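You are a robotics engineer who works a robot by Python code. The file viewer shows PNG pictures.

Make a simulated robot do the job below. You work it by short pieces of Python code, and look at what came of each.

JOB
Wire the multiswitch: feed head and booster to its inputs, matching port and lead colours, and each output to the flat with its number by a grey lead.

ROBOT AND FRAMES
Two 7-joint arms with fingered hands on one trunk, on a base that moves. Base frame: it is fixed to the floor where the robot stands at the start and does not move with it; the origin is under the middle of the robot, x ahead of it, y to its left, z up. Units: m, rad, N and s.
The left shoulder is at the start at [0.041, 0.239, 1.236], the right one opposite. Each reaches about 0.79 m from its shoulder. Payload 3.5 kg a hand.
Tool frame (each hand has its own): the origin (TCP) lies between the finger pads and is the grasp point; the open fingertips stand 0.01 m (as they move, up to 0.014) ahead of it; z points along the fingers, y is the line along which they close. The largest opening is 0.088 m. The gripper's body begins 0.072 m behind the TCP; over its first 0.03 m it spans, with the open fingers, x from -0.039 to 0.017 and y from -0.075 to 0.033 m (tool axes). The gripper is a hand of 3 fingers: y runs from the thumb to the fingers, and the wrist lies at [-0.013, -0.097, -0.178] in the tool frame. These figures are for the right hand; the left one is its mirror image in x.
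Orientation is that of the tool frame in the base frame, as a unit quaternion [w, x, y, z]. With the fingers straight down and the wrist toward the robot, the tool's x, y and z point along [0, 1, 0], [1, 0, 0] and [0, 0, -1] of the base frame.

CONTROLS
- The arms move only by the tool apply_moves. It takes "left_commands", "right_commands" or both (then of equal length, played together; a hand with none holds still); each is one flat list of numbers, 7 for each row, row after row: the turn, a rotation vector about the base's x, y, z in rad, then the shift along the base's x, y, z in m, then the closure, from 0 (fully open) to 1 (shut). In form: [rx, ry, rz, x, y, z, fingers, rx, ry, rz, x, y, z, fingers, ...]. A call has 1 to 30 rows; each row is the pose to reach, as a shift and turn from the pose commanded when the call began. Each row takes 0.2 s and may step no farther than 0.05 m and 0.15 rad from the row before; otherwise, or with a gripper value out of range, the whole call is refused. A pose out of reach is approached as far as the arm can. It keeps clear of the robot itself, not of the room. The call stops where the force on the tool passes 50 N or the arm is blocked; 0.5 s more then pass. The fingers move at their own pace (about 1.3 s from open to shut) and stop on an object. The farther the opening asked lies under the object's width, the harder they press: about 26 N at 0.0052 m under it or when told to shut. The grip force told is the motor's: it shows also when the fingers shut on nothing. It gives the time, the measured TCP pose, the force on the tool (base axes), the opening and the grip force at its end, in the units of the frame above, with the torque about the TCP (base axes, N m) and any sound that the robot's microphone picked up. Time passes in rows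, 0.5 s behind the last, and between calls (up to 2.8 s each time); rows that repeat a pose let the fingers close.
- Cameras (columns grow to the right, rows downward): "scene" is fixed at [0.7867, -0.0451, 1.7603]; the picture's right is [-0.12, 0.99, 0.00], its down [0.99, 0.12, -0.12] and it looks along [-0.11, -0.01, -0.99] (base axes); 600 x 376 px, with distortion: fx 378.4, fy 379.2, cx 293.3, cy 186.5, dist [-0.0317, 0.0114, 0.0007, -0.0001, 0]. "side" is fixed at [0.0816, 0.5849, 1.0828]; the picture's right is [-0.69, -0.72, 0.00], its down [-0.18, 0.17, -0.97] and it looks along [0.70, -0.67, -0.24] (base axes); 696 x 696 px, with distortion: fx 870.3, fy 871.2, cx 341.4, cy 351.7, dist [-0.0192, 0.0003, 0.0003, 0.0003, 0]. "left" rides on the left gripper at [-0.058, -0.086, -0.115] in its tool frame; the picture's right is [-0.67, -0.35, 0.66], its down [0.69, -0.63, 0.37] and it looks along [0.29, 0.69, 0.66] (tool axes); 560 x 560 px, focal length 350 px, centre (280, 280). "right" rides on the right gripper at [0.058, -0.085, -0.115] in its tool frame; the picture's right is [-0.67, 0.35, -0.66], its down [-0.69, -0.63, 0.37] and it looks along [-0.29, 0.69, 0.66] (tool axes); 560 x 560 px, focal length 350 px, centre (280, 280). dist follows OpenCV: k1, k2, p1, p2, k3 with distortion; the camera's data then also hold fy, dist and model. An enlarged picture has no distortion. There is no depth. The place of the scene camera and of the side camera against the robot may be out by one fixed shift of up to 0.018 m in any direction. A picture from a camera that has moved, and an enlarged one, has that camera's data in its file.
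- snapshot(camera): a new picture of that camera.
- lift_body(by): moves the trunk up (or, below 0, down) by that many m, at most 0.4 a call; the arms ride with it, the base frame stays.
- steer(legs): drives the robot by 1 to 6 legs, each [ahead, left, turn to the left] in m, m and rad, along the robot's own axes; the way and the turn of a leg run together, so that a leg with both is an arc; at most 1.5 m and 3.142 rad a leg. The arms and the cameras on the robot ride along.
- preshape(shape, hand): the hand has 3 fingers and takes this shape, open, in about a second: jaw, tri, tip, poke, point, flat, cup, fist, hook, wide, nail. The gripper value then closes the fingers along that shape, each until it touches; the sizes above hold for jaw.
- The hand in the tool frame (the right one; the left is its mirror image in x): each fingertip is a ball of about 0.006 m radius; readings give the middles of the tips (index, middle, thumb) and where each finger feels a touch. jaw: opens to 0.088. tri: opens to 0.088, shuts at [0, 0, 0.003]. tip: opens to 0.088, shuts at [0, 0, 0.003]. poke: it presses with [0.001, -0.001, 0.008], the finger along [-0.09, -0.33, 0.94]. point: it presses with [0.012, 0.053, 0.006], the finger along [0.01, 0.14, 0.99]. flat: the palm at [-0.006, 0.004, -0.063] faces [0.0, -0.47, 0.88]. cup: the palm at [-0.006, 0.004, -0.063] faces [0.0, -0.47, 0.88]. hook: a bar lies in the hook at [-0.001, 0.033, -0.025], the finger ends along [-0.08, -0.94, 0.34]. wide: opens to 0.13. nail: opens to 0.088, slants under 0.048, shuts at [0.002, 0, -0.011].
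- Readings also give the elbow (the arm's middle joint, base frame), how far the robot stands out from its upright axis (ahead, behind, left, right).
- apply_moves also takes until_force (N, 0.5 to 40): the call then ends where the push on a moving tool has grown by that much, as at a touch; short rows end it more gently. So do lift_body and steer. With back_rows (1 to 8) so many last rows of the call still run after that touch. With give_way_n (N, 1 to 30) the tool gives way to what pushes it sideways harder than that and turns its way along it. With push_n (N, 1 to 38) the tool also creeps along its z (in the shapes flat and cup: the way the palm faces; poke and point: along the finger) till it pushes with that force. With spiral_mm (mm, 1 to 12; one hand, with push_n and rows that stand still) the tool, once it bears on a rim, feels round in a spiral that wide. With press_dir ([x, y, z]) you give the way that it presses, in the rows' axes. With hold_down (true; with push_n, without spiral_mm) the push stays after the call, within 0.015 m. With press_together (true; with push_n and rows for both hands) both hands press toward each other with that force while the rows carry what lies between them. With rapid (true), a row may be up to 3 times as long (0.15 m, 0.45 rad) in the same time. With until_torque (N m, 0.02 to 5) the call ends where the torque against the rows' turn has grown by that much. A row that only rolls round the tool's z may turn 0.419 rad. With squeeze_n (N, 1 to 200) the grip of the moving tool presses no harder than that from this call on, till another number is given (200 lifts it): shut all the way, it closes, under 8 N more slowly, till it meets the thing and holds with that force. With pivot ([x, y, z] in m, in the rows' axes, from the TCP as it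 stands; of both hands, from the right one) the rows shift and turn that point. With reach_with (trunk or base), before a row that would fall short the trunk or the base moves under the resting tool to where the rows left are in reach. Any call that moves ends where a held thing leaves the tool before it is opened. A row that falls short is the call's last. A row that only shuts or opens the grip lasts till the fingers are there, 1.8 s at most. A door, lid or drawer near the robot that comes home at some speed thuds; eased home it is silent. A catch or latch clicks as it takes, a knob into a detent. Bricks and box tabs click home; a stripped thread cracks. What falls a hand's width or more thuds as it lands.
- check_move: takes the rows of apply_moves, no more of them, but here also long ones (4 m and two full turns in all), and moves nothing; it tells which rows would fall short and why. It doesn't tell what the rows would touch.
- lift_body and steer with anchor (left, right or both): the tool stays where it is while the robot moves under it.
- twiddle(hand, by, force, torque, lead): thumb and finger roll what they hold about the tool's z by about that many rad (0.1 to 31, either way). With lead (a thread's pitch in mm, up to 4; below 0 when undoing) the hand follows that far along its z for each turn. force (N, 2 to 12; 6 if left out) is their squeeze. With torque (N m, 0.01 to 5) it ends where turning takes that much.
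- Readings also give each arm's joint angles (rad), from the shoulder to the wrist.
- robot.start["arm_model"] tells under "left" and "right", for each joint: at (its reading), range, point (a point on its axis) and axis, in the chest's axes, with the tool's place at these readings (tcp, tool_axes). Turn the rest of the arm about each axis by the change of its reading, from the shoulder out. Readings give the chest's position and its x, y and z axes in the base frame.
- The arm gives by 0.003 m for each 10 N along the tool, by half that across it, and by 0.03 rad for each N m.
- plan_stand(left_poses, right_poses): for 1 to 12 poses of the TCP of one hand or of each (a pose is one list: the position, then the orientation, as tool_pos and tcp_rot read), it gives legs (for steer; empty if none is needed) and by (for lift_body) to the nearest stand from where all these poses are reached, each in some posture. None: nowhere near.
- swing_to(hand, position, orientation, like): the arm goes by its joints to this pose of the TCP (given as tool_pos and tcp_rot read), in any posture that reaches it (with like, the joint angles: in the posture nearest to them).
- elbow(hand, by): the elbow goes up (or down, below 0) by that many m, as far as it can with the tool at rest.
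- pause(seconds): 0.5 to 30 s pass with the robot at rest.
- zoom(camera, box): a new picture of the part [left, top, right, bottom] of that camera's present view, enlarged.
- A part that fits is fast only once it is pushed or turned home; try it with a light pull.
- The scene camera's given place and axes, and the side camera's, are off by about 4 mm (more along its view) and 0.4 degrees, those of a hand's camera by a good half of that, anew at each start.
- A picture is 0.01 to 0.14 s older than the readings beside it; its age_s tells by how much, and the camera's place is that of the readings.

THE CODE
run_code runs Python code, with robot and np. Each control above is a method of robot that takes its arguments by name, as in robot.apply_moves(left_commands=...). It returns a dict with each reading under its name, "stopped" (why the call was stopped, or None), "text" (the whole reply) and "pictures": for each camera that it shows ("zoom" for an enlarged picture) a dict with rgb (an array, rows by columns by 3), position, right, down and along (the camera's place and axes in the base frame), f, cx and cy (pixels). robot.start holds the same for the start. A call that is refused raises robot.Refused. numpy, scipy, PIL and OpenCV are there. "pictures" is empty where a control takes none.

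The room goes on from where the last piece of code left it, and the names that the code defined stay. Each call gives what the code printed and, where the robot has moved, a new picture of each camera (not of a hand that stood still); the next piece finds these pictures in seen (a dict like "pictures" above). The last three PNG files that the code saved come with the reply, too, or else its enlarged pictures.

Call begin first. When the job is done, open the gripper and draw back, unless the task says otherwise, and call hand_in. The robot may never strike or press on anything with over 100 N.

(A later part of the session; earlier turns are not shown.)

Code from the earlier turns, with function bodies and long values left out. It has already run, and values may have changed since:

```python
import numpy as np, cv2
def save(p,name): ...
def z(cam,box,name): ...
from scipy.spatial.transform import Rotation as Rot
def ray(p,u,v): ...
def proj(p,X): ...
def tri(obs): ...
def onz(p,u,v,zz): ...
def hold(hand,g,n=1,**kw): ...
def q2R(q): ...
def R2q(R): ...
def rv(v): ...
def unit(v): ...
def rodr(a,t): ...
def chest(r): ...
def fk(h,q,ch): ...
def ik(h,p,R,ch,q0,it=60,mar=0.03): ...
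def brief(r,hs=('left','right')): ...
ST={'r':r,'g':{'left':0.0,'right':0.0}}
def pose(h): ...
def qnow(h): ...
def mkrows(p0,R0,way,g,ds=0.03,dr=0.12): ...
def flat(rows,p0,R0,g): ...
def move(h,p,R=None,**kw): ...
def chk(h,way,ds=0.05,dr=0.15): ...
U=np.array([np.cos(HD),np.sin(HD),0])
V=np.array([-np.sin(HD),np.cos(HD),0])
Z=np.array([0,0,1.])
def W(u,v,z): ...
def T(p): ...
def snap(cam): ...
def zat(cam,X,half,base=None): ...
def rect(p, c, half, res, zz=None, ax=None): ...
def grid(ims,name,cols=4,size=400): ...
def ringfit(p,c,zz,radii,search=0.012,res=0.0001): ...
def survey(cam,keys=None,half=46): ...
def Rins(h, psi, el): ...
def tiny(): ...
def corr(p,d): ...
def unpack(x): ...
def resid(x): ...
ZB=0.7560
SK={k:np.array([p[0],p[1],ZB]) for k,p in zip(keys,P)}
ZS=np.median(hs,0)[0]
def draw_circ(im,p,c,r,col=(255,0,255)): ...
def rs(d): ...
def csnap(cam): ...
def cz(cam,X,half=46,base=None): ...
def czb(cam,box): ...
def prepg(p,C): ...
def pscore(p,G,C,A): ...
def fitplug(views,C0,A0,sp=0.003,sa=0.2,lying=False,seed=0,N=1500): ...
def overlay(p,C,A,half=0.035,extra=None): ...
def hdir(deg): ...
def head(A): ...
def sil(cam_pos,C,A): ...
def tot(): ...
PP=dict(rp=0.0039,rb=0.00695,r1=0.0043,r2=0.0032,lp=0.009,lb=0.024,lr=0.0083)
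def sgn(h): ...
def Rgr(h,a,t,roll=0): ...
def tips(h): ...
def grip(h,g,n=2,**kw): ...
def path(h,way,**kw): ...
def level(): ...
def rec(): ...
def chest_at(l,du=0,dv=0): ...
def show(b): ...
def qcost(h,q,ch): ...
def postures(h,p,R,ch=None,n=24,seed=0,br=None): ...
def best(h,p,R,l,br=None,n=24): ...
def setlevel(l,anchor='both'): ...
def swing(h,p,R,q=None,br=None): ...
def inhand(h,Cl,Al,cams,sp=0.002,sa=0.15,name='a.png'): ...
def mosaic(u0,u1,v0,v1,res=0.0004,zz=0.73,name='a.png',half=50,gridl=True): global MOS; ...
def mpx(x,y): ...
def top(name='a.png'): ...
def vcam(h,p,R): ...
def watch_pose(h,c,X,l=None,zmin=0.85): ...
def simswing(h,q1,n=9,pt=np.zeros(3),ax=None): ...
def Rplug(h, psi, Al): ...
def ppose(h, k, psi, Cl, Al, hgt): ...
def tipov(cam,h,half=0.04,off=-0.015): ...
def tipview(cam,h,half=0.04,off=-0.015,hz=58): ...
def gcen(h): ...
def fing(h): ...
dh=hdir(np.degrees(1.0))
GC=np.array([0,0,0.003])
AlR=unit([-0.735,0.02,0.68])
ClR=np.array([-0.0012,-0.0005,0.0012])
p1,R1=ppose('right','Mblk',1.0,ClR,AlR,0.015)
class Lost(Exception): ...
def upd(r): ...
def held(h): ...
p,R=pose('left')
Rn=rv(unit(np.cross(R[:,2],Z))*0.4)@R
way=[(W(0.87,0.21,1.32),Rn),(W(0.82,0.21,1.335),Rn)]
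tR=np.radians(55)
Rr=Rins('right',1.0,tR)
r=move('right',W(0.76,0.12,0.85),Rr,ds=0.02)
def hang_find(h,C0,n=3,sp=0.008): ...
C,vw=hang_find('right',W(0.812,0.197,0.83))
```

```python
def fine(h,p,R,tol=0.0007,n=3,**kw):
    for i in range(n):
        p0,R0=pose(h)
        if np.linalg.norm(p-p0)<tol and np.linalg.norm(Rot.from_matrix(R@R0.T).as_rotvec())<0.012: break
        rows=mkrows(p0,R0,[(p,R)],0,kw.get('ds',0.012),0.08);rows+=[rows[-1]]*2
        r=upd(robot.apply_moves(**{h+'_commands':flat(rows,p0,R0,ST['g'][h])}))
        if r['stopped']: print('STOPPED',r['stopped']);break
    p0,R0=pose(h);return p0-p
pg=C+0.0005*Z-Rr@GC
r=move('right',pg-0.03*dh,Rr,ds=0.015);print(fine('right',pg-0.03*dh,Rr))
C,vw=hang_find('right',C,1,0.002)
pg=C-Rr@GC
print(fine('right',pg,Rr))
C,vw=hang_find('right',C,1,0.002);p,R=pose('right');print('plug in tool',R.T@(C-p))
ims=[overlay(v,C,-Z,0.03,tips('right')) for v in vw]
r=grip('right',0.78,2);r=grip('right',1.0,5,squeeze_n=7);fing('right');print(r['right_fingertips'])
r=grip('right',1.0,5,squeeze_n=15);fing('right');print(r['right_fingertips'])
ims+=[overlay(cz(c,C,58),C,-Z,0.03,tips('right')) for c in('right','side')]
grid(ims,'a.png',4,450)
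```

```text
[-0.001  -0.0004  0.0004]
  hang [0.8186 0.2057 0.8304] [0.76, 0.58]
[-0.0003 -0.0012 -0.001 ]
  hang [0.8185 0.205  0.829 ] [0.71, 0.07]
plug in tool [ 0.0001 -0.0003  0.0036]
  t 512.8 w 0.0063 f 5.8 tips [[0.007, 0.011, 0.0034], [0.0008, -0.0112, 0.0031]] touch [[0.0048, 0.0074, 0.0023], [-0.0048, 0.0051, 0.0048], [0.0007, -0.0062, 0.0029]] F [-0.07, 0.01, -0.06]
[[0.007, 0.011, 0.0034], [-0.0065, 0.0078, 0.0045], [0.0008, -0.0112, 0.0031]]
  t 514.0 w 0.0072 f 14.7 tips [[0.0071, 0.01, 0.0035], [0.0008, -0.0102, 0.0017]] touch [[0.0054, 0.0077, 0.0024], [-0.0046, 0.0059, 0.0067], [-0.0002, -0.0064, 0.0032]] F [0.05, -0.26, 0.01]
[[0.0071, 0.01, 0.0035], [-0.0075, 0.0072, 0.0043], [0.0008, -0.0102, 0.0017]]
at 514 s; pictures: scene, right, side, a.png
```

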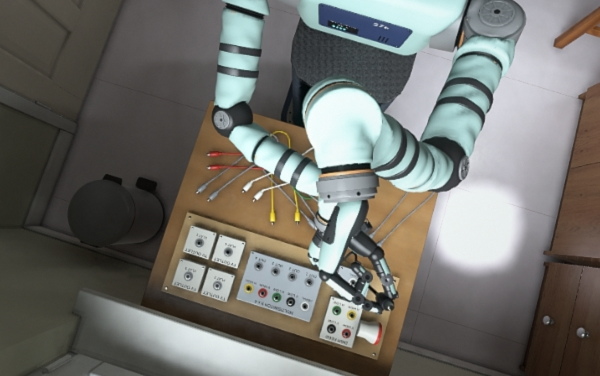

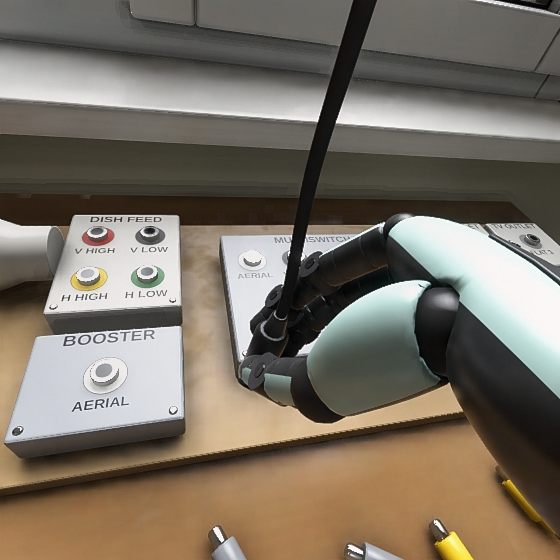

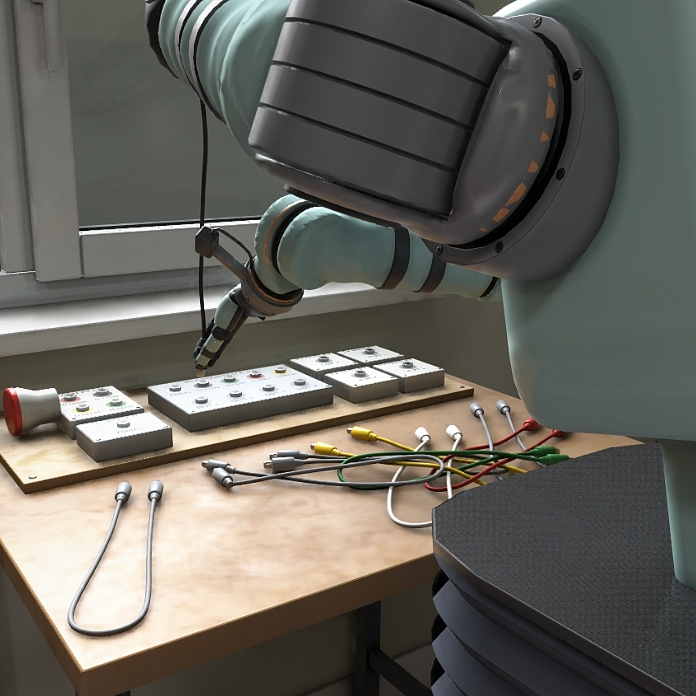

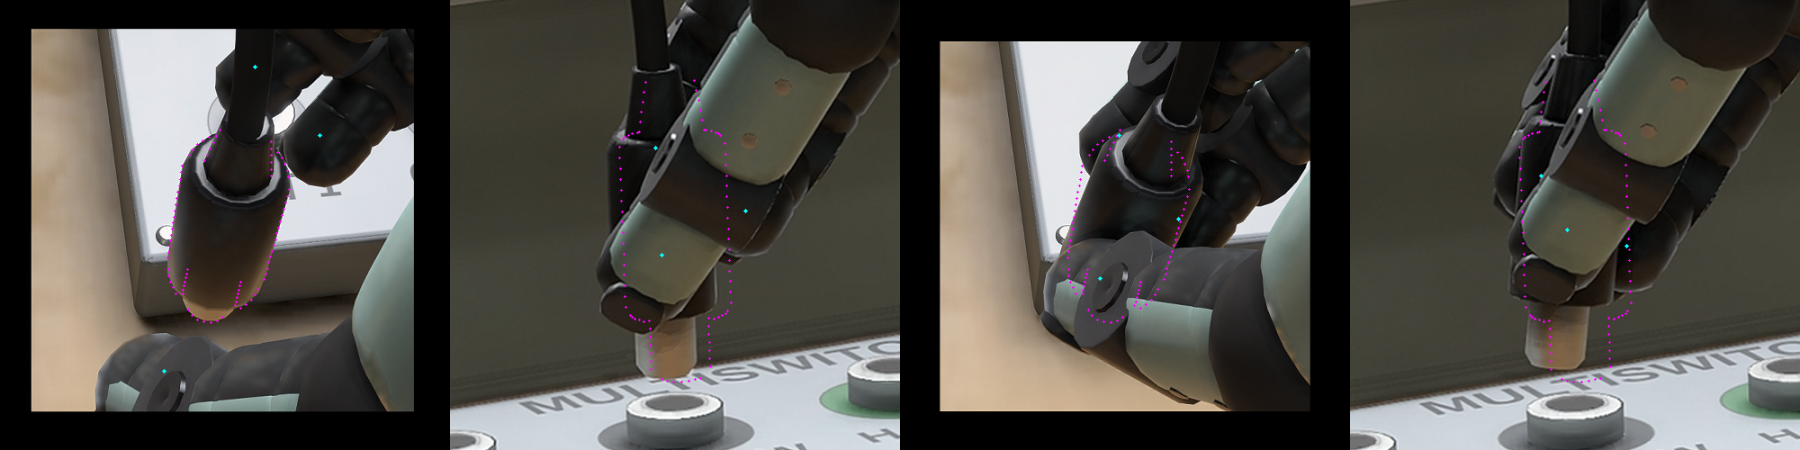

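```python
PP.update(rr=0.0059,re=0.0032,le=0.0088)
def sil(cam_pos,C,A):
    d=C-cam_pos;d/=np.linalg.norm(d,axis=1,keepdims=True)
    n=np.cross(A,d);n/=np.linalg.norm(n,axis=1,keepdims=True);m=np.cross(n,A)
    m*=np.sign((m*d).sum(1))[:,None]
    f=PP['lb']/2;L=[];ad=float(np.mean((A*d).sum(1)))
    for (s0,s1,r0,r1),k in zip([(f+PP['lp']-0.0012,f+0.001,PP['rp'],PP['rp']),(f-0.001,-f+0.001,PP['rb'],PP['rb']),(-f-0.001,-f-PP['lr']+0.0005,PP['r1'],PP['r2'])],(7,14,6)):
        for t in np.linspace(0,1,k):
            for th in (0,np.pi): L.append((s0+(s1-s0)*t,r0+(r1-r0)*t,th,0))
    e=[0.2,0.35,0.5,0.65,0.8];e=e+[np.pi-x for x in e];e=np.array(e);sg=-np.sign(ad)
    arcs=[(f+PP['lp']-0.0002,PP['rp']-0.0008,sg*np.linspace(0.6,np.pi-0.6,7)),(f-0.0002,PP['rb']-0.0004,sg*e),(-f+0.0002,PP['rb']-0.0004,-sg*e)]
    if ad>0.15:
        arcs+=[(-f,PP['rr'],-np.linspace(0.1,np.pi-0.1,12)),(-f-PP['le'],PP['re'],-np.linspace(-0.2,np.pi+0.2,9)),(f-0.0002,PP['rb']-0.0004,sg*np.linspace(1.0,np.pi-1.0,5))]
    for s,rr,ths in arcs:
        for th in ths: L.append((s,rr,th,1))
    S_,Rr,TH,KIND=np.array(L).T
    rad=np.cos(TH)[None,:,None]*n[:,None]+np.sin(TH)[None,:,None]*m[:,None]
    X=C[:,None]+S_[None,:,None]*A[:,None]+Rr[None,:,None]*rad
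    tan=np.where(KIND[None,:,None]==0,A[:,None],np.cross(A[:,None],rad))
    return X,tan
# tune the new rings on the free-hanging picture
v0=vw[0];C0,A0,s=fitplug([v0],C,-Z,sp=0.0005,sa=0.005);G0=prepg(v0,C0)[1];print(s)
for k in ['rr','re','le']:
    b_=max([(PP.update({k:v}) or pscore(v0,G0,C0[None],A0[None])[0],v) for v in PP[k]+np.linspace(-0.001,0.001,21)]);PP[k]=round(float(b_[1]),5)
print(PP)
def refine_cam(cam,keys_,b=None,smin=0.75):
    # shift of the camera that puts the visible socket rings where they are known to be
    b=b or csnap(cam);A_=np.zeros((3,3));y=np.zeros(3);used=[]
    for k in keys_:
        q=cz(cam,SK[k],50 if cam=='scene' else 58,b)
        if q is None: continue
        X,s,rr=ringfit(q,SK[k],ZB,[0.0119],search=0.004)
        if s<smin: continue
        d=unit(X-q['position']);M=np.eye(3)-np.outer(d,d);A_+=M;y+=M@(SK[k]-X);used.append(k)
    return np.linalg.solve(A_+0.02*np.eye(3),y),used
def shifted(v,d):
    v=dict(v);v['position']=v['position']+d;return v
dR,used=refine_cam('right',['Dgrn','Dyel','Dblk','Dred','Bwht','Mwht']);print('hand cam shift',T(dR),used)
p,R=pose('right');p=p+dR
vw2=[shifted(cz('right',C,60),dR),cz('side',C,58)]
C2,A2,s=fitplug(vw2,C,-Z,sp=0.002,sa=0.12,N=2500);ClR,AlR=R.T@(C2-p),R.T@A2;print(ClR,AlR,T(A2),s)
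grid([overlay(v0,C0,A0,0.03)]+[overlay(v,C2,A2,0.03) for v in vw2],'a.png',3,500)
```

```text
[0.59]
{'rp': 0.0039, 'rb': 0.00695, 'r1': 0.0043, 'r2': 0.0032, 'lp': 0.009, 'lb': 0.024, 'lr': 0.0083, 'rr': 0.0049, 're': 0.0026, 'le': 0.0088}
hand cam shift [0.0011 0.0012 0.0004] ['Dgrn', 'Dyel', 'Dblk', 'Dred', 'Bwht', 'Mwht']
[0.0003 0.0007 0.0022] [-0.4712 -0.1296  0.8724] [-0.0545  0.1666 -0.9845] [0.39, 0.46]
at 514 s; pictures: a.png
```

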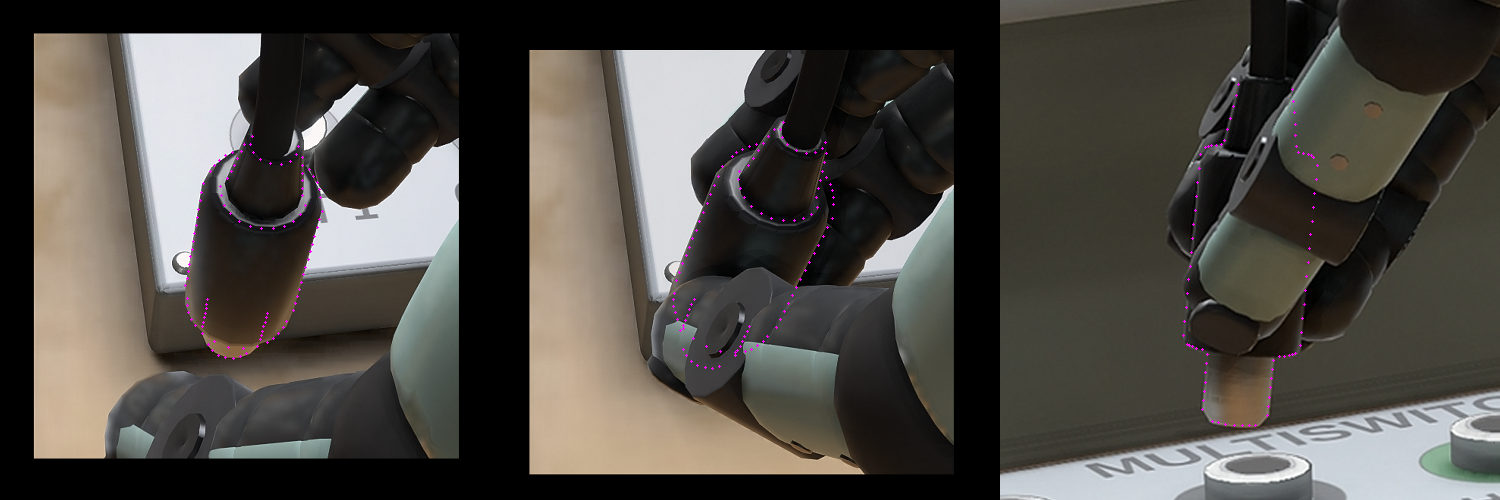

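```python
PP.update(rr=0.0057,re=0.0032,le=0.009,lr=0.009)
p,R=pose('left');r=move('left',W(0.87,0.30,1.20),R,ds=0.015);held('left')
p1,R1=ppose('right','Mblk',1.0,ClR,AlR,0.012)
r=path('right',[(p1+0.025*Z,R1),(p1,R1)],ds=0.012,dr=0.05);held('right');print(fine('right',p1,R1));fing('right');brief(ST['r'])
def measure(h,Cl,Al,cams,rings,sp=0.0015,sa=0.08,name='a.png',show=True,k=None):
    p,R=pose(h);vw=[];C0=p+R@Cl
    for c in cams:
        b=csnap(c);d=np.zeros(3)
        if c in('left','right'):
            d,used=refine_cam(c,rings,b);print(' ',c,'shift',T(d),used)
            if c==h: p=p+d
        v=cz(c,C0-0.004*Z,{'scene':50,'side':58,h:64}.get(c,46),b)
        if v is not None: vw.append(shifted(v,d))
    C,A,s=fitplug(vw,p+R@Cl,R@Al,sp=sp,sa=sa,N=2500)
    Cl,Al=R.T@(C-p),R.T@A;tip=C+0.021*A
    print('  Cl',Cl,'Al',Al,'tilt',round(np.degrees(np.arctan2(Al[2],abs(Al[0]))),1),'axis',T(A),s)
    if k: print('  tip - socket (mm)',np.round(T(tip-np.r_[SK[k][:2],ZS])*1000,1))
    if show:
        th=np.linspace(0,2*np.pi,16)[:-1];ex=np.r_[SK[k][:2],ZS]+0.0071*np.stack([np.cos(th),np.sin(th),0*th],1) if k else None
        grid([overlay(v,C-0.0*A,A,0.036,ex) for v in vw],name,len(vw),560)
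    return Cl,Al,C,A
ClR,AlR,C,A=measure('right',ClR,AlR,['right','side','scene'],['Dgrn','Dblk','Mwht','O1','O2'],k='Mblk')
```

```text
[ 0.0007 -0.0025  0.0017]
  t 524.1 w 0.0036 f 10.4 tips [[0.0066, 0.0127, 0.0038], [0.0017, -0.0078, 0.0017]] touch [[0.0063, 0.0091, 0.0029], [-0.0039, -0.0003, 0.0009], [-0.0002, -0.0037, 0.0026]] F [0.07, 0.19, -0.24]
stopped: None | base [0.218, 0.0637, -0.185] chest [0.2638, 0.0615, 1.0764] out [0.775, 0.261, 0.36, 0.307]
  left [0.9094, 0.1411, 1.1976] [-0.286, 0.679, 0.31, 0.6] F [0.3, -0.36, 0.71] w 0.0101 11.8 elbow [0.663, 0.2823, 1.0524] q [1.557, 0.557, -0.501, 1.644, 0.583, -2.124, 0.075]
  right [0.9624, -0.0312, 0.797] [-0.042, 0.882, 0.399, 0.248] F [0.07, 0.19, -0.24] w 0.0036 10.4 elbow [0.5621, -0.1665, 0.9836] q [1.497, 0.148, -1.086, 0.695, 0.653, -1.122, 2.15]
  right shift [0.001  0.0014 0.0004] ['Mwht']
  Cl [0.0015 0.0028 0.0025] Al [-0.3651 -0.0302  0.9305] tilt 68.6 axis [ 0.143   0.0508 -0.9884] [0.44, 0.44, 0.31]
  tip - socket (mm) [ 7.5  0.  14.9]
at 524 s; pictures: scene, right, left, side, a.png
```

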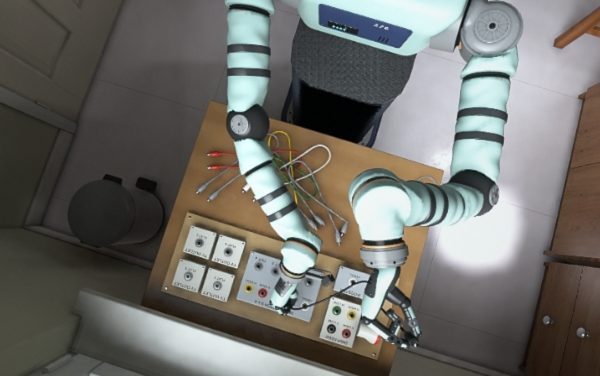

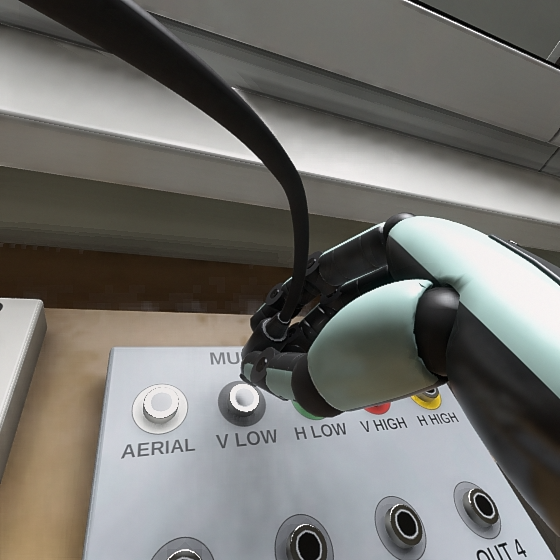

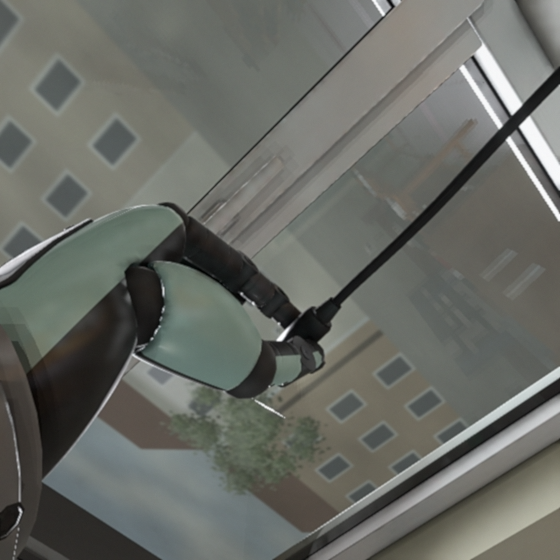

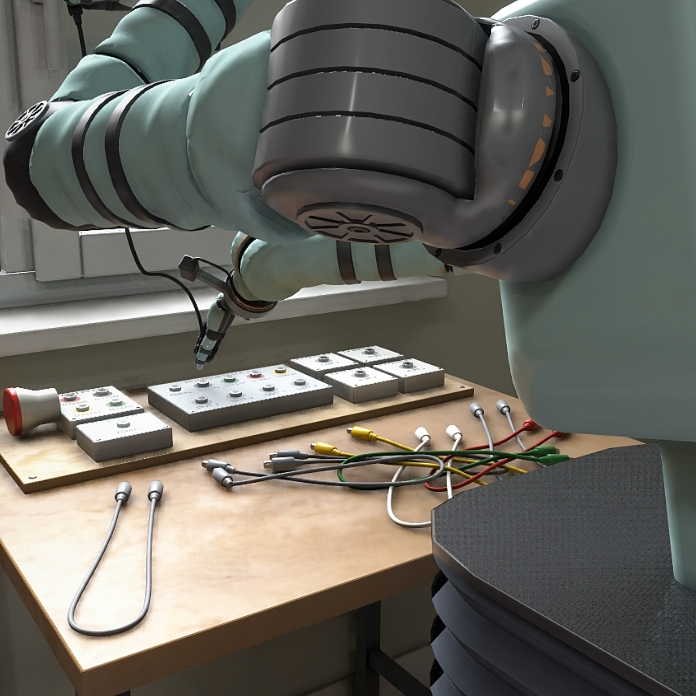

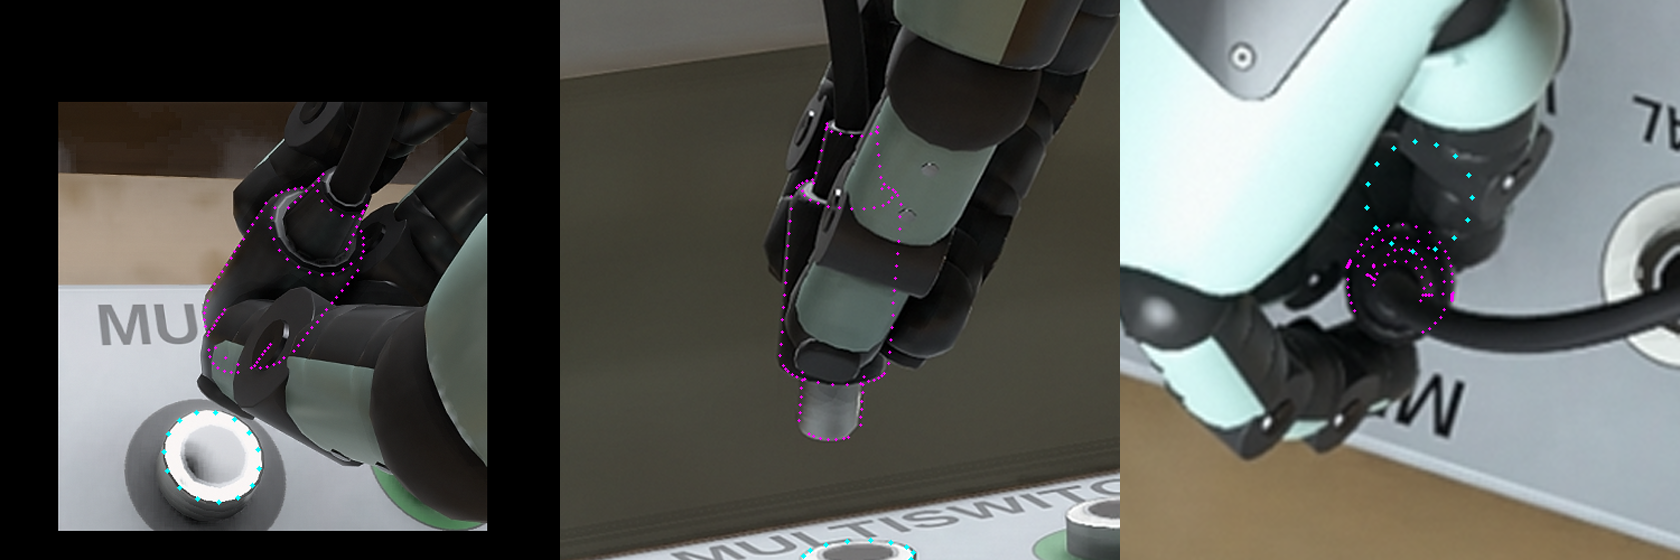

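```python
def aim(h,k,C,A,hgt,fix_tilt=True):
    # relative move that brings the measured tip to hgt above the collar with the axis vertical
    p,R=pose(h);tip=C+0.021*A;w=np.cross(A,-Z);n=np.linalg.norm(w)
    dR=rv(w/n*np.arcsin(n)) if (fix_tilt and n>1e-6) else np.eye(3)
    pt=p+R@(ST['Cl']+0.021*ST['Al'])
    return np.r_[SK[k][:2],ZS+hgt]-(tip-pt)+dR@(p-pt),dR@R
ST['Cl'],ST['Al']=ClR,AlR
p1,R1=aim('right','Mblk',C,A,0.004)
print(fine('right',p1,R1));fing('right');brief(ST['r'],['right']);held('right')
ClR,AlR,C,A=measure('right',ClR,AlR,['right','side','scene'],['Mwht','O2','O3'],k='Mblk')
```

```text
[ 0.0007  0.0001 -0.0001]
  t 526.4 w 0.0036 f 10.6 tips [[0.0082, 0.012, 0.0037], [0.0017, -0.0078, 0.0017]] touch [[0.0059, 0.0088, 0.0029], [-0.0037, 0.0005, -0.0002], [0.0004, -0.0039, 0.0018]] F [-0.02, 0.37, 0.33]
stopped: None | base [0.218, 0.0637, -0.185] chest [0.2639, 0.0618, 1.0764] out [0.775, 0.261, 0.361, 0.312]
  right [0.9591, -0.0293, 0.7868] [-0.06, 0.899, 0.397, 0.178] F [-0.02, 0.37, 0.33] w 0.0036 10.6 elbow [0.5646, -0.1249, 1.0022] q [1.581, 0.021, -1.025, 0.396, 0.803, -1.093, 1.915]
  right shift [ 0.0006  0.0009 -0.0007] ['Mwht', 'O2', 'O3']
  Cl [0.0017 0.0028 0.0019] Al [-0.3628 -0.0797  0.9284] tilt 68.7 axis [-0.0371  0.0279 -0.9989] [0.51, 0.44, 0.32]
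  tip - socket (mm) [-0.6  0.3  3.4]
at 526 s; pictures: scene, right, side, a.png
```

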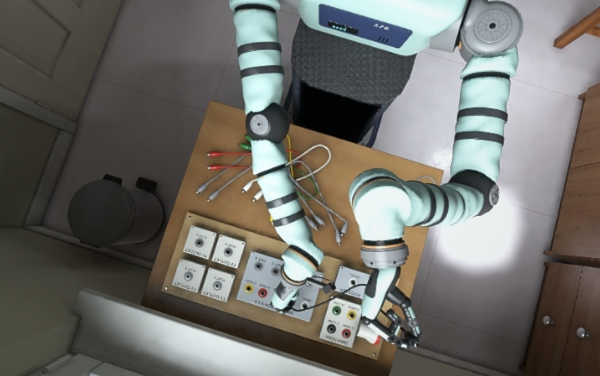

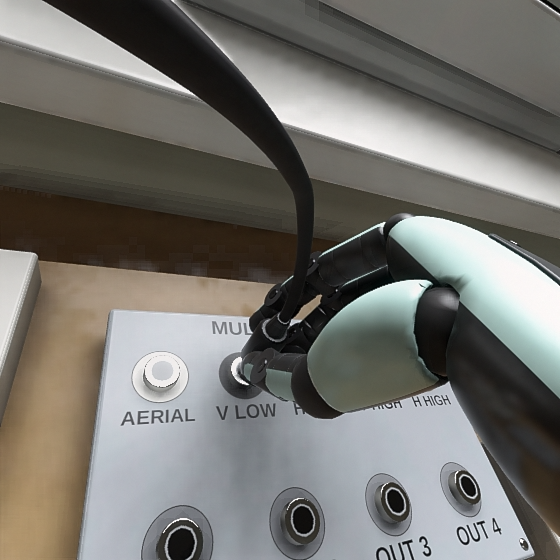

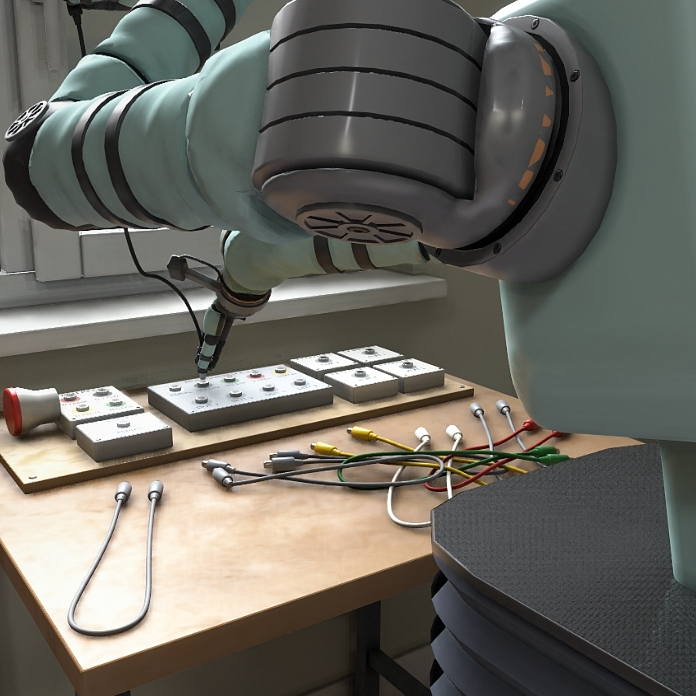

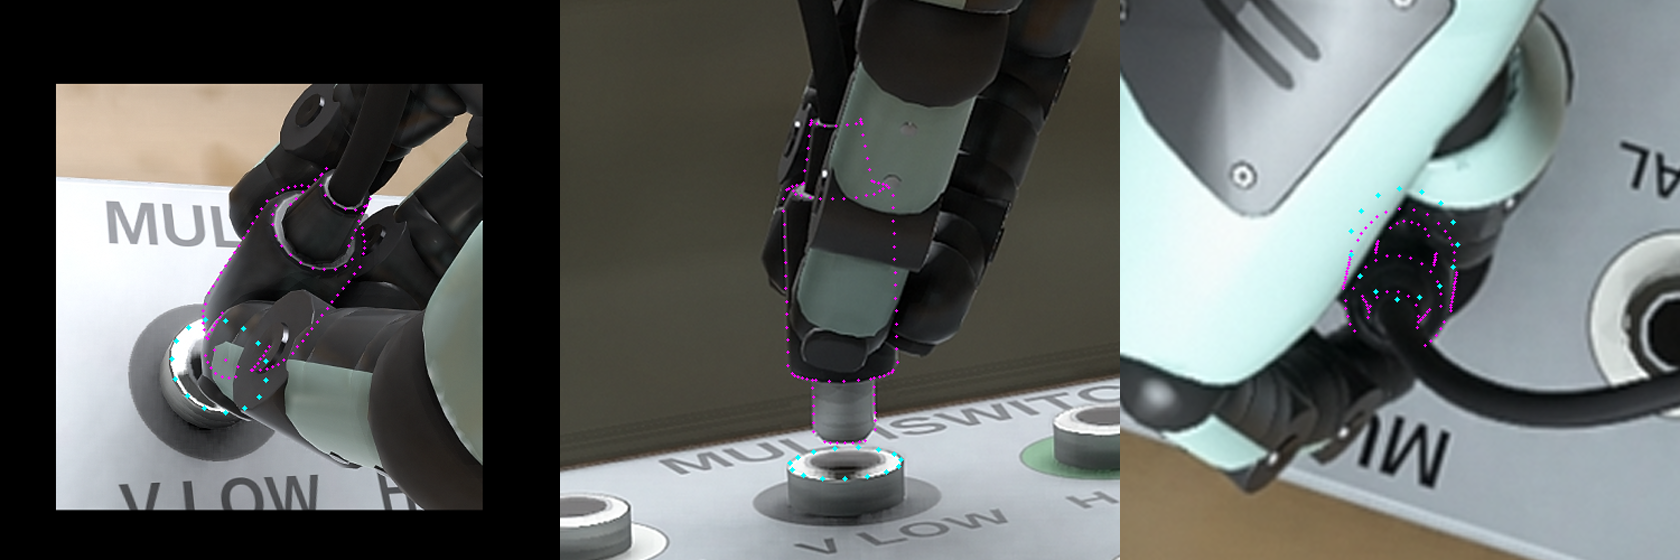

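```python
def step(h,d,n=2,rep=2,**kw):
    cmd=[]
    for i in list(range(1,n+1))+[n]*rep: cmd+=[0,0,0]+[float(x) for x in np.array(d)*i/n]+[ST['g'][h]]
    return upd(robot.apply_moves(**{h+'_commands':cmd},**kw))
def force(h):
    r=ST['r'];return T(r.get(h+'_mean force',r[h+'_wrist_force']))
print(chk('right',[(pose('right')[0]-0.016*Z,pose('right')[1])])['text'][:200])
z0=pose('right')[0];ims=[]
step('right',0.0005*U-0.0002*V-0.002*Z)
for i in range(6):
    r=step('right',-0.002*Z,rep=3);print(np.round(T(pose('right')[0]-z0)*1000,1),'F',np.round(force('right'),1),r['stopped'],[l for l in r['text'].split('\n') if 'sound' in l or 'hear' in l or 'click' in l]);fing('right')
    ims.append(overlay(cz('side',SK['Mblk']+0.012*Z,58),SK['Mblk']+0.017*Z,-Z,0.028))
    if abs(force('right')[2])>7: break
grid(ims,'a.png',3,450)
```

```text
right hand would fall short: row 1 (row 1: the arm is stretched; short by 0.005 m and 0.0 rad; the last pose is in reach with the trunk moved by -0.1 m; with reach_with the robot looks for a place fro
[-0.1  0.5 -3.7] F [-1.1 -0.4  1.1] None []
  t 528.4 w 0.0027 f 10.1 tips [[0.0079, 0.0104, 0.0036], [0.0017, -0.0078, 0.0017]] touch [[0.0067, 0.0083, 0.0021], [-0.0038, -0.0009, 0.001], [0.0014, -0.0044, 0.002]] F [-1.17, -0.18, 1.1]
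[-1.2  1.3 -6.3] F [-0.2  0.4  2.9] None []
  t 529.6 w 0.0032 f 15.0 tips [[0.0091, 0.0107, 0.0041], [0.0016, -0.0073, 0.0021]] touch [[0.0066, 0.0087, 0.0026], [-0.004, -0.0006, 0.0], [0.0007, -0.004, 0.0027]] F [-0.16, 0.39, 2.91]
[-0.9 -0.1 -6.5] F [-0.5  1.1  5.1] None []
  t 531.3 w 0.0025 f 14.4 tips [[0.0091, 0.0107, 0.0041], [0.0016, -0.0073, 0.0021]] touch [[0.0067, 0.0084, 0.0029], [-0.0042, -0.0012, -0.0008], [0.0013, -0.0042, 0.0016]] F [-0.28, 1.16, 5.11]
[-1.9  1.2 -8.9] F [-0.3  0.8  6.1] None []
  t 532.7 w 0.0025 f 15.3 tips [[0.0091, 0.0107, 0.0041], [0.0016, -0.0073, 0.0021]] touch [[0.0059, 0.0079, 0.004], [-0.0042, -0.0021, -0.0009], [0.0013, -0.005, 0.0021]] F [-0.18, 0.84, 6.12]
[-2.6 -1.8 -8.7] F [-0.4  1.9  7.6] None []
  t 534.2 w 0.0025 f 15.1 tips [[0.009, 0.0107, 0.0029], [0.0008, -0.0075, 0.0016]] touch [[0.0072, 0.0081, 0.0028], [-0.0039, -0.0017, -0.0011], [0.0007, -0.0039, 0.002]] F [-0.07, 1.98, 7.56]
at 534 s; pictures: scene, right, side, a.png
```

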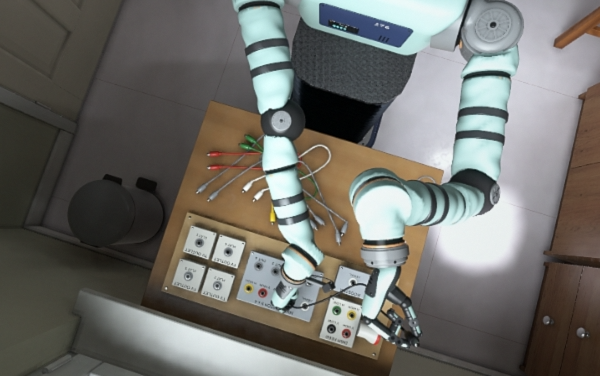

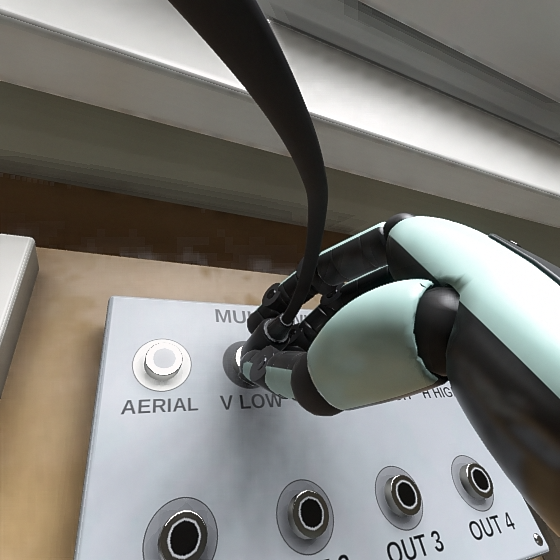

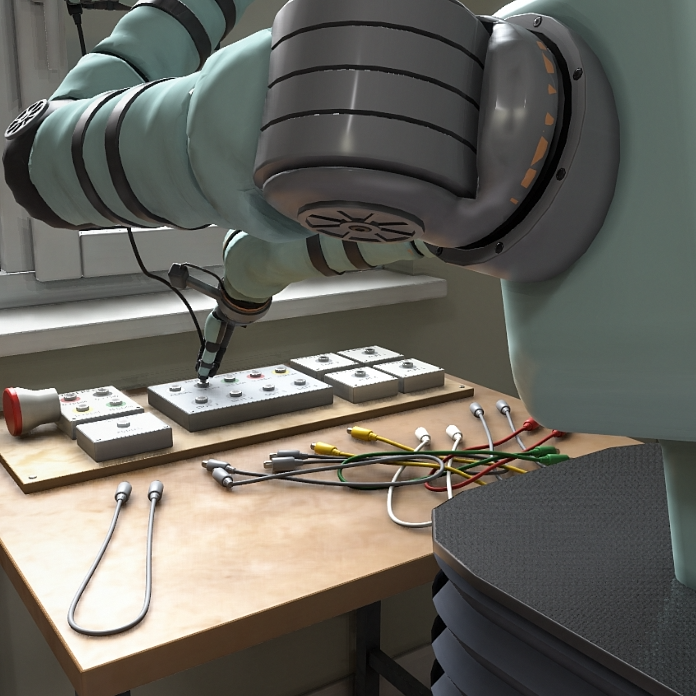

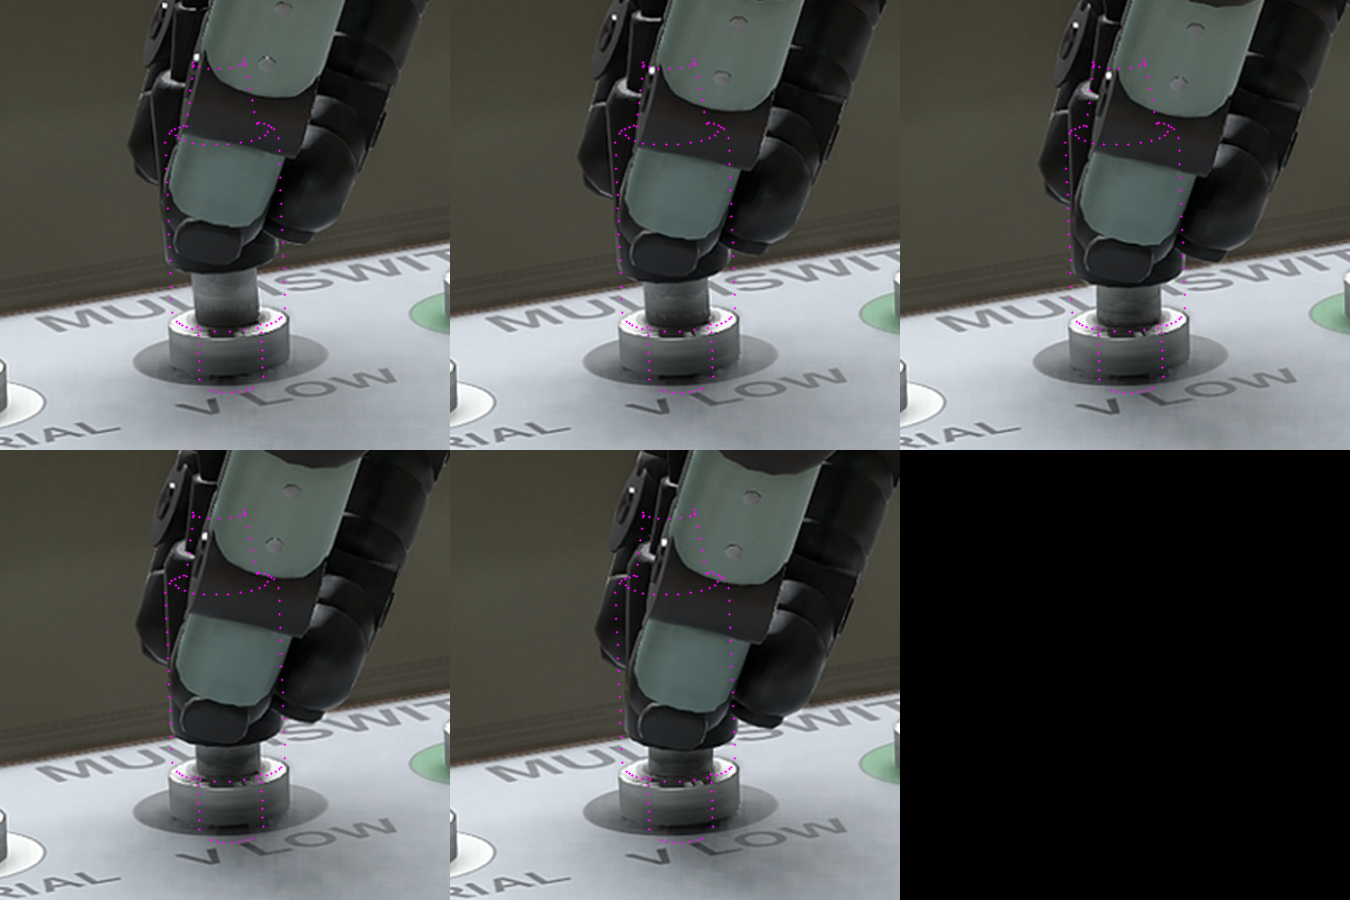

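```python
def sounds(r): return [l for l in r['text'].split('\n') if any(w in l for w in('sound','hear','click','thud'))]
ims=[]
for i in range(3):
    r=upd(robot.lift_body(by=-0.003));s_=sounds(r);r=upd(robot.pause(seconds=0.6))
    print(np.round(T(pose('right')[0]-z0)*1000,1),'F',np.round(force('right'),1),r['stopped'],s_,sounds(r),r['right_joint angles']);fing('right')
    ims.append(overlay(cz('side',SK['Mblk']+0.012*Z,58),SK['Mblk']+0.017*Z,-Z,0.028))
    if abs(force('right')[2])>14: break
grid(ims,'a.png',3,450)
```

```text
[ -2.    0.7 -11.5] F [0.9 1.8 8.9] None [] [] [1.648, -0.126, -0.681, 0.066, 0.501, -0.909, 1.742]
  t 535.8 w 0.0024 f 14.8 tips [[0.009, 0.0107, 0.0029], [0.0022, -0.008, 0.0021]] touch [[0.0076, 0.0079, 0.0034], [-0.0031, -0.0005, -0.0016], [0.0015, -0.0035, 0.0017]] F [1.25, 1.65, 8.93]
[ -1.1   0.1 -14.3] F [-0.8  1.5  8.7] None ['heard: snap'] [] [1.655, -0.141, -0.162, 0.047, -0.003, -0.899, 1.717]
  t 537.5 w 0.0024 f 14.5 tips [[0.0088, 0.0118, 0.0031], [0.0019, -0.008, 0.0021]] touch [[0.0062, 0.008, 0.0039], [-0.0029, -0.0012, -0.0013], [0.0014, -0.0047, 0.0019]] F [-0.49, 1.64, 8.72]
[ -1.1   0.1 -16.5] F [-2.7  0.2 12.2] None [] [] [1.669, -0.143, -0.033, 0.033, -0.131, -0.892, 1.714]
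  t 539.0 w 0.0035 f 15.8 tips [[0.0098, 0.0094, 0.0028], [0.0024, -0.0066, 0.0022]] touch [[0.0078, 0.0076, 0.0033], [-0.0035, 0.0002, -0.0023], [0.0017, -0.004, 0.0019]] F [-2.61, 0.72, 12.19]
at 539 s; pictures: scene, right, left, side, a.png
```

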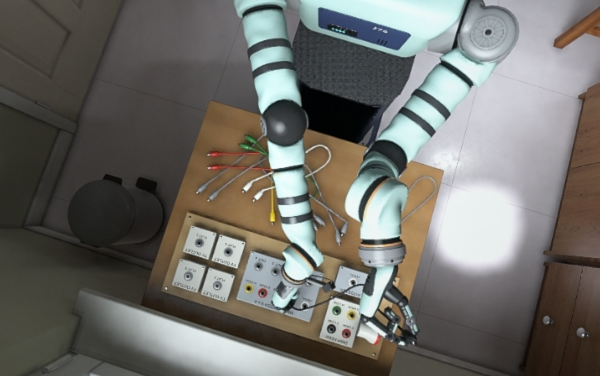

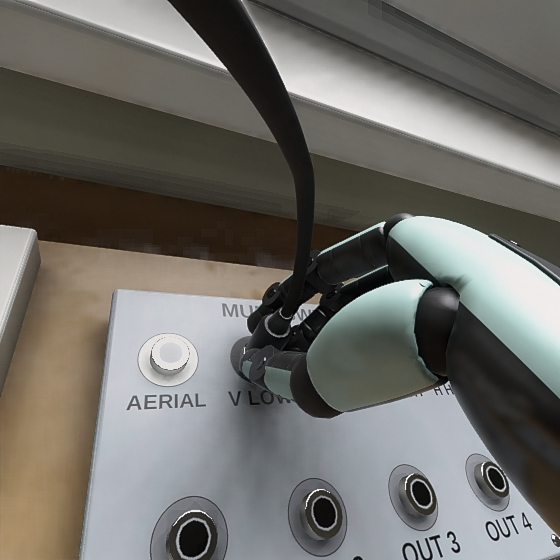

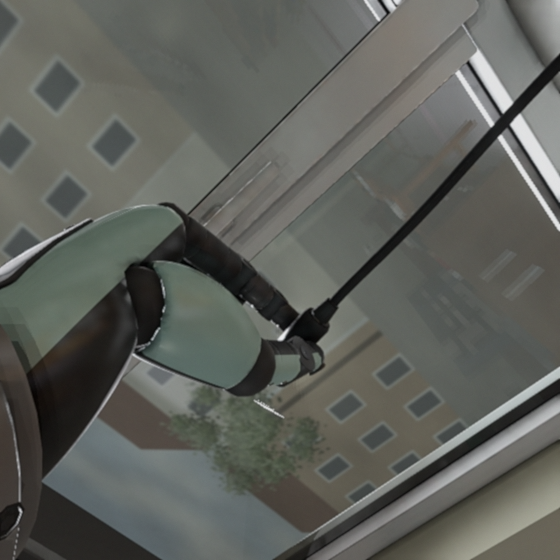

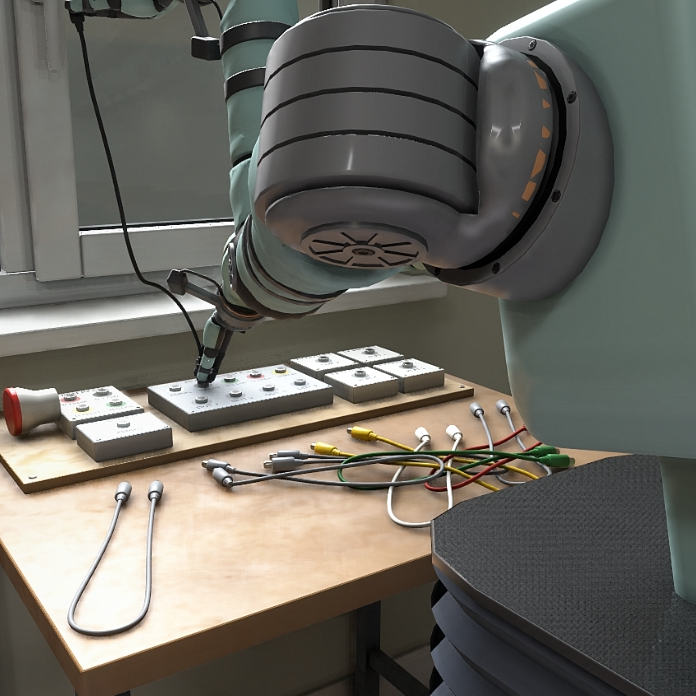

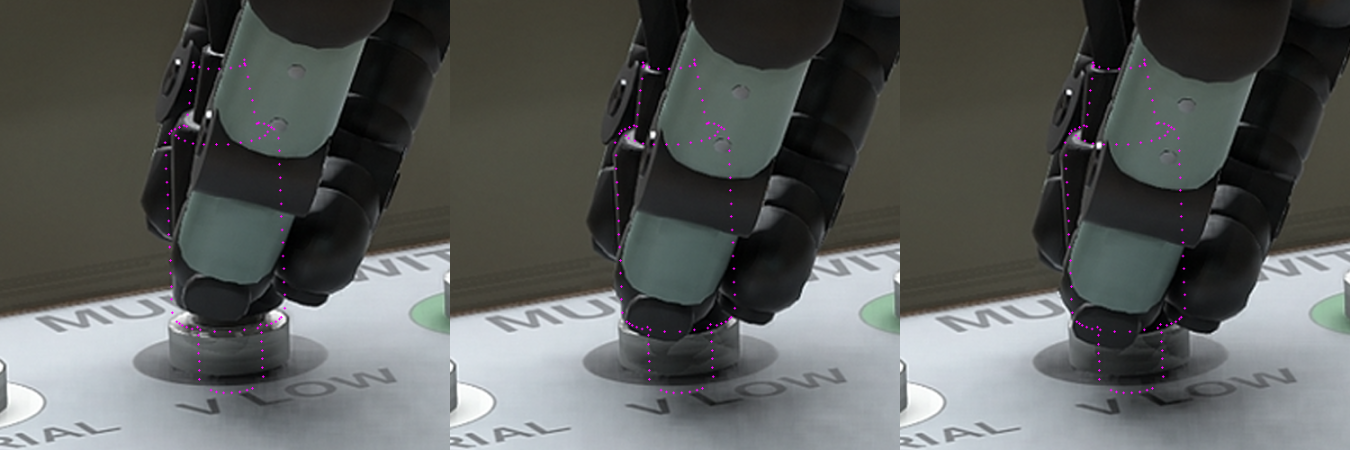

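```python
brief(ST['r'])
step('right',0.002*Z)
r=grip('right',0.66,4);fing('right')
p,R=pose('right');back=-unit(R[:,2]*[1,1,0])
r=path('right',[(p+0.03*back+0.012*Z,R),(p+0.10*back+0.06*Z-0.03*U,R)],ds=0.012);brief(r)
def seated(k,cams=('side','right'),name='a.png'):
    Cs=np.r_[SK[k][:2],ZS+0.012];vw=[cz(c,Cs,58 if c!='scene' else 50) for c in cams];vw=[v for v in vw if v is not None]
    C,A,s=fitplug(vw,Cs,-Z,sp=0.0015,sa=0.05);print(k,'offset from seated (mm)',np.round(T(C-Cs)*1000,1),T(A),s)
    grid([overlay(v,Cs,-Z,0.03) for v in vw],name,len(vw),500)
seated('Mblk')
```

```text
stopped: None | base [0.218, 0.0637, -0.185] chest [0.2656, 0.0617, 1.0676] out [0.775, 0.261, 0.316, 0.317]
  left [0.9084, 0.1384, 1.1907] [-0.286, 0.679, 0.31, 0.601] F [-0.19, -0.02, -0.49] w 0.0076 11.6 elbow [0.6075, 0.1292, 0.9703] q [1.47, -0.093, 0.173, 1.642, -0.281, -1.677, -0.766]
  right [0.958, -0.029, 0.7703] [-0.061, 0.899, 0.396, 0.178] F [-2.61, 0.72, 12.19] w 0.0035 15.8 elbow [0.5671, -0.0893, 1.0238] q [1.669, -0.143, -0.033, 0.033, -0.131, -0.892, 1.714]
  t 543.5 w 0.0311 f 0.0 tips [[0.0078, 0.0211, 0.0028], [0.0002, -0.0217, 0.0023]] touch None F [-1.33, -0.37, 0.34]
Traceback (most recent call last):
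  File "code61", line 6, in <module>
    r=path('right',[(p+0.03*back+0.012*Z,R),(p+0.10*back+0.06*Z-0.03*U,R)],ds=0.012);brief(r)
  File "code22", line 17, in path
    if not c.startswith('every row'): raise RuntimeError(c)
                                      ^^^^^^^^^^^^^^^^^^^^^
RuntimeError: right hand would fall short: row 1, 2 (row 1: joint 4 at its end (1 is at the shoulder); short by 0.034 m and 0.0 rad; another posture of the arm reaches the last pose; with reach_with the robot looks for a place from which the rows are in reach)
right fingertips at the last pose, as now bent (base frame): [[0.876, -0.101, 0.828], [0.867, -0.111, 0.821], [0.839, -0.077, 0.824]]
at 543 s; pictures: scene, right, side
```

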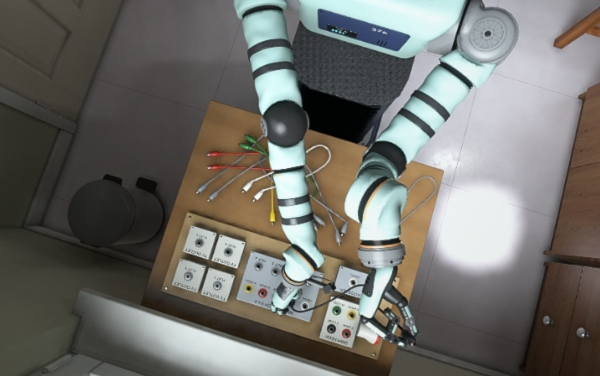

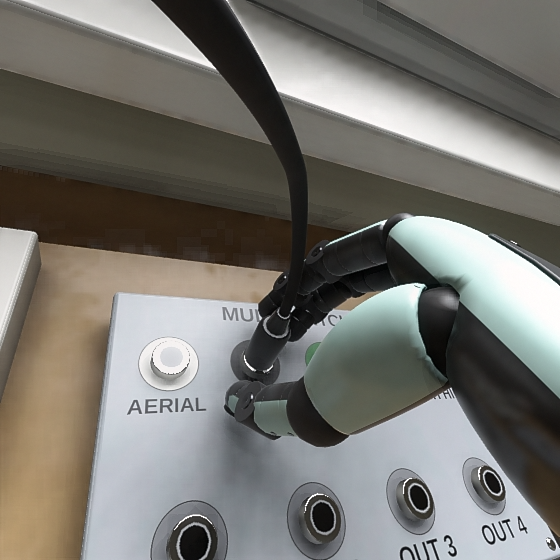

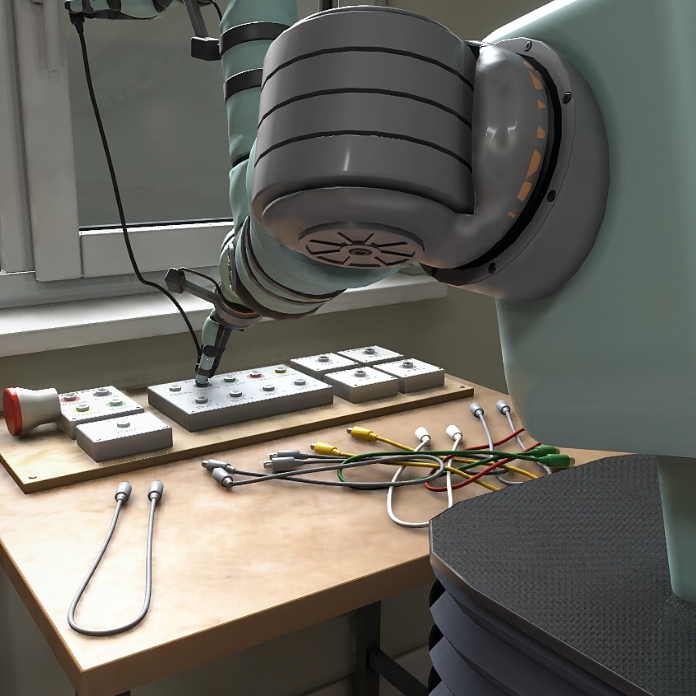

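```python
p,R=pose('right');P_=fk('right',qnow('right'),chest(ST['r']))[2];ad=unit(P_[5]-P_[1]);tu=unit(Z-ad*(ad@Z));print(T(ad),T(tu))
print(chk('right',[(p+0.03*tu,R)])['text'][:150])
r=move('right',p+0.03*tu,R,ds=0.01,check=False);brief(r,['right'])
p,R=pose('right');pt=p+0.11*back+0.05*Z-0.02*U
q0=qnow('right');q0[3]=0.9;q0[0]-=0.3
q,e=ik('right',pt,R,chest(r),q0);print(q,e);simswing('right',q,9)
```

```text
[ 0.8641  0.443  -0.2389] [0.2126 0.109  0.971 ]
every row is in reach
right fingertips at the last pose, as now bent (base frame): [[0.985, -0.036, 0.797], [0.976, -0.046, 0.79], [0.948, -0.012, 0.7
off by 0.0064 0.002
stopped: None | base [0.218, 0.0637, -0.185] chest [0.2675, 0.0616, 1.0657] out [0.789, 0.261, 0.316, 0.317]
  right [0.9646, -0.028, 0.7958] [-0.059, 0.9, 0.397, 0.172] F [-0.2, -0.4, 0.5] w 0.0311 0.2 elbow [0.5674, -0.0901, 1.0376] q [1.714, -0.134, -0.002, 0.044, -0.098, -0.956, 1.689]
[ 1.0323 -0.2195  0.0834  1.4769  0.107  -1.794   1.426 ] 5.389549977808304e-06
   [0.953 0.147 0.798] wrist [0.83 0.14 0.96] elbow [0.58 0.02 1.03] 
   [0.952 0.155 0.8  ] wrist [0.83 0.14 0.96] elbow [0.58 0.01 1.01] 
   [0.948 0.158 0.805] wrist [0.82 0.14 0.96] elbow [0.57 0.01 0.99] 
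   [0.942 0.155 0.811] wrist [0.82 0.14 0.97] elbow [0.56 0.   0.96] 
   [0.934 0.146 0.818] wrist [0.81 0.13 0.98] elbow [ 0.56 -0.    0.94] 
   [0.922 0.131 0.825] wrist [0.8  0.12 0.98] elbow [ 0.55 -0.01  0.92] 
   [0.908 0.111 0.833] wrist [0.78 0.1  0.99] elbow [ 0.53 -0.01  0.9 ] 
   [0.89  0.087 0.84 ] wrist [0.76 0.07 1.  ] elbow [ 0.52 -0.02  0.88] 
   [0.868 0.058 0.846] wrist [0.74 0.05 1.  ] elbow [ 0.5  -0.02  0.86]
at 545 s; pictures: scene, right, side
```

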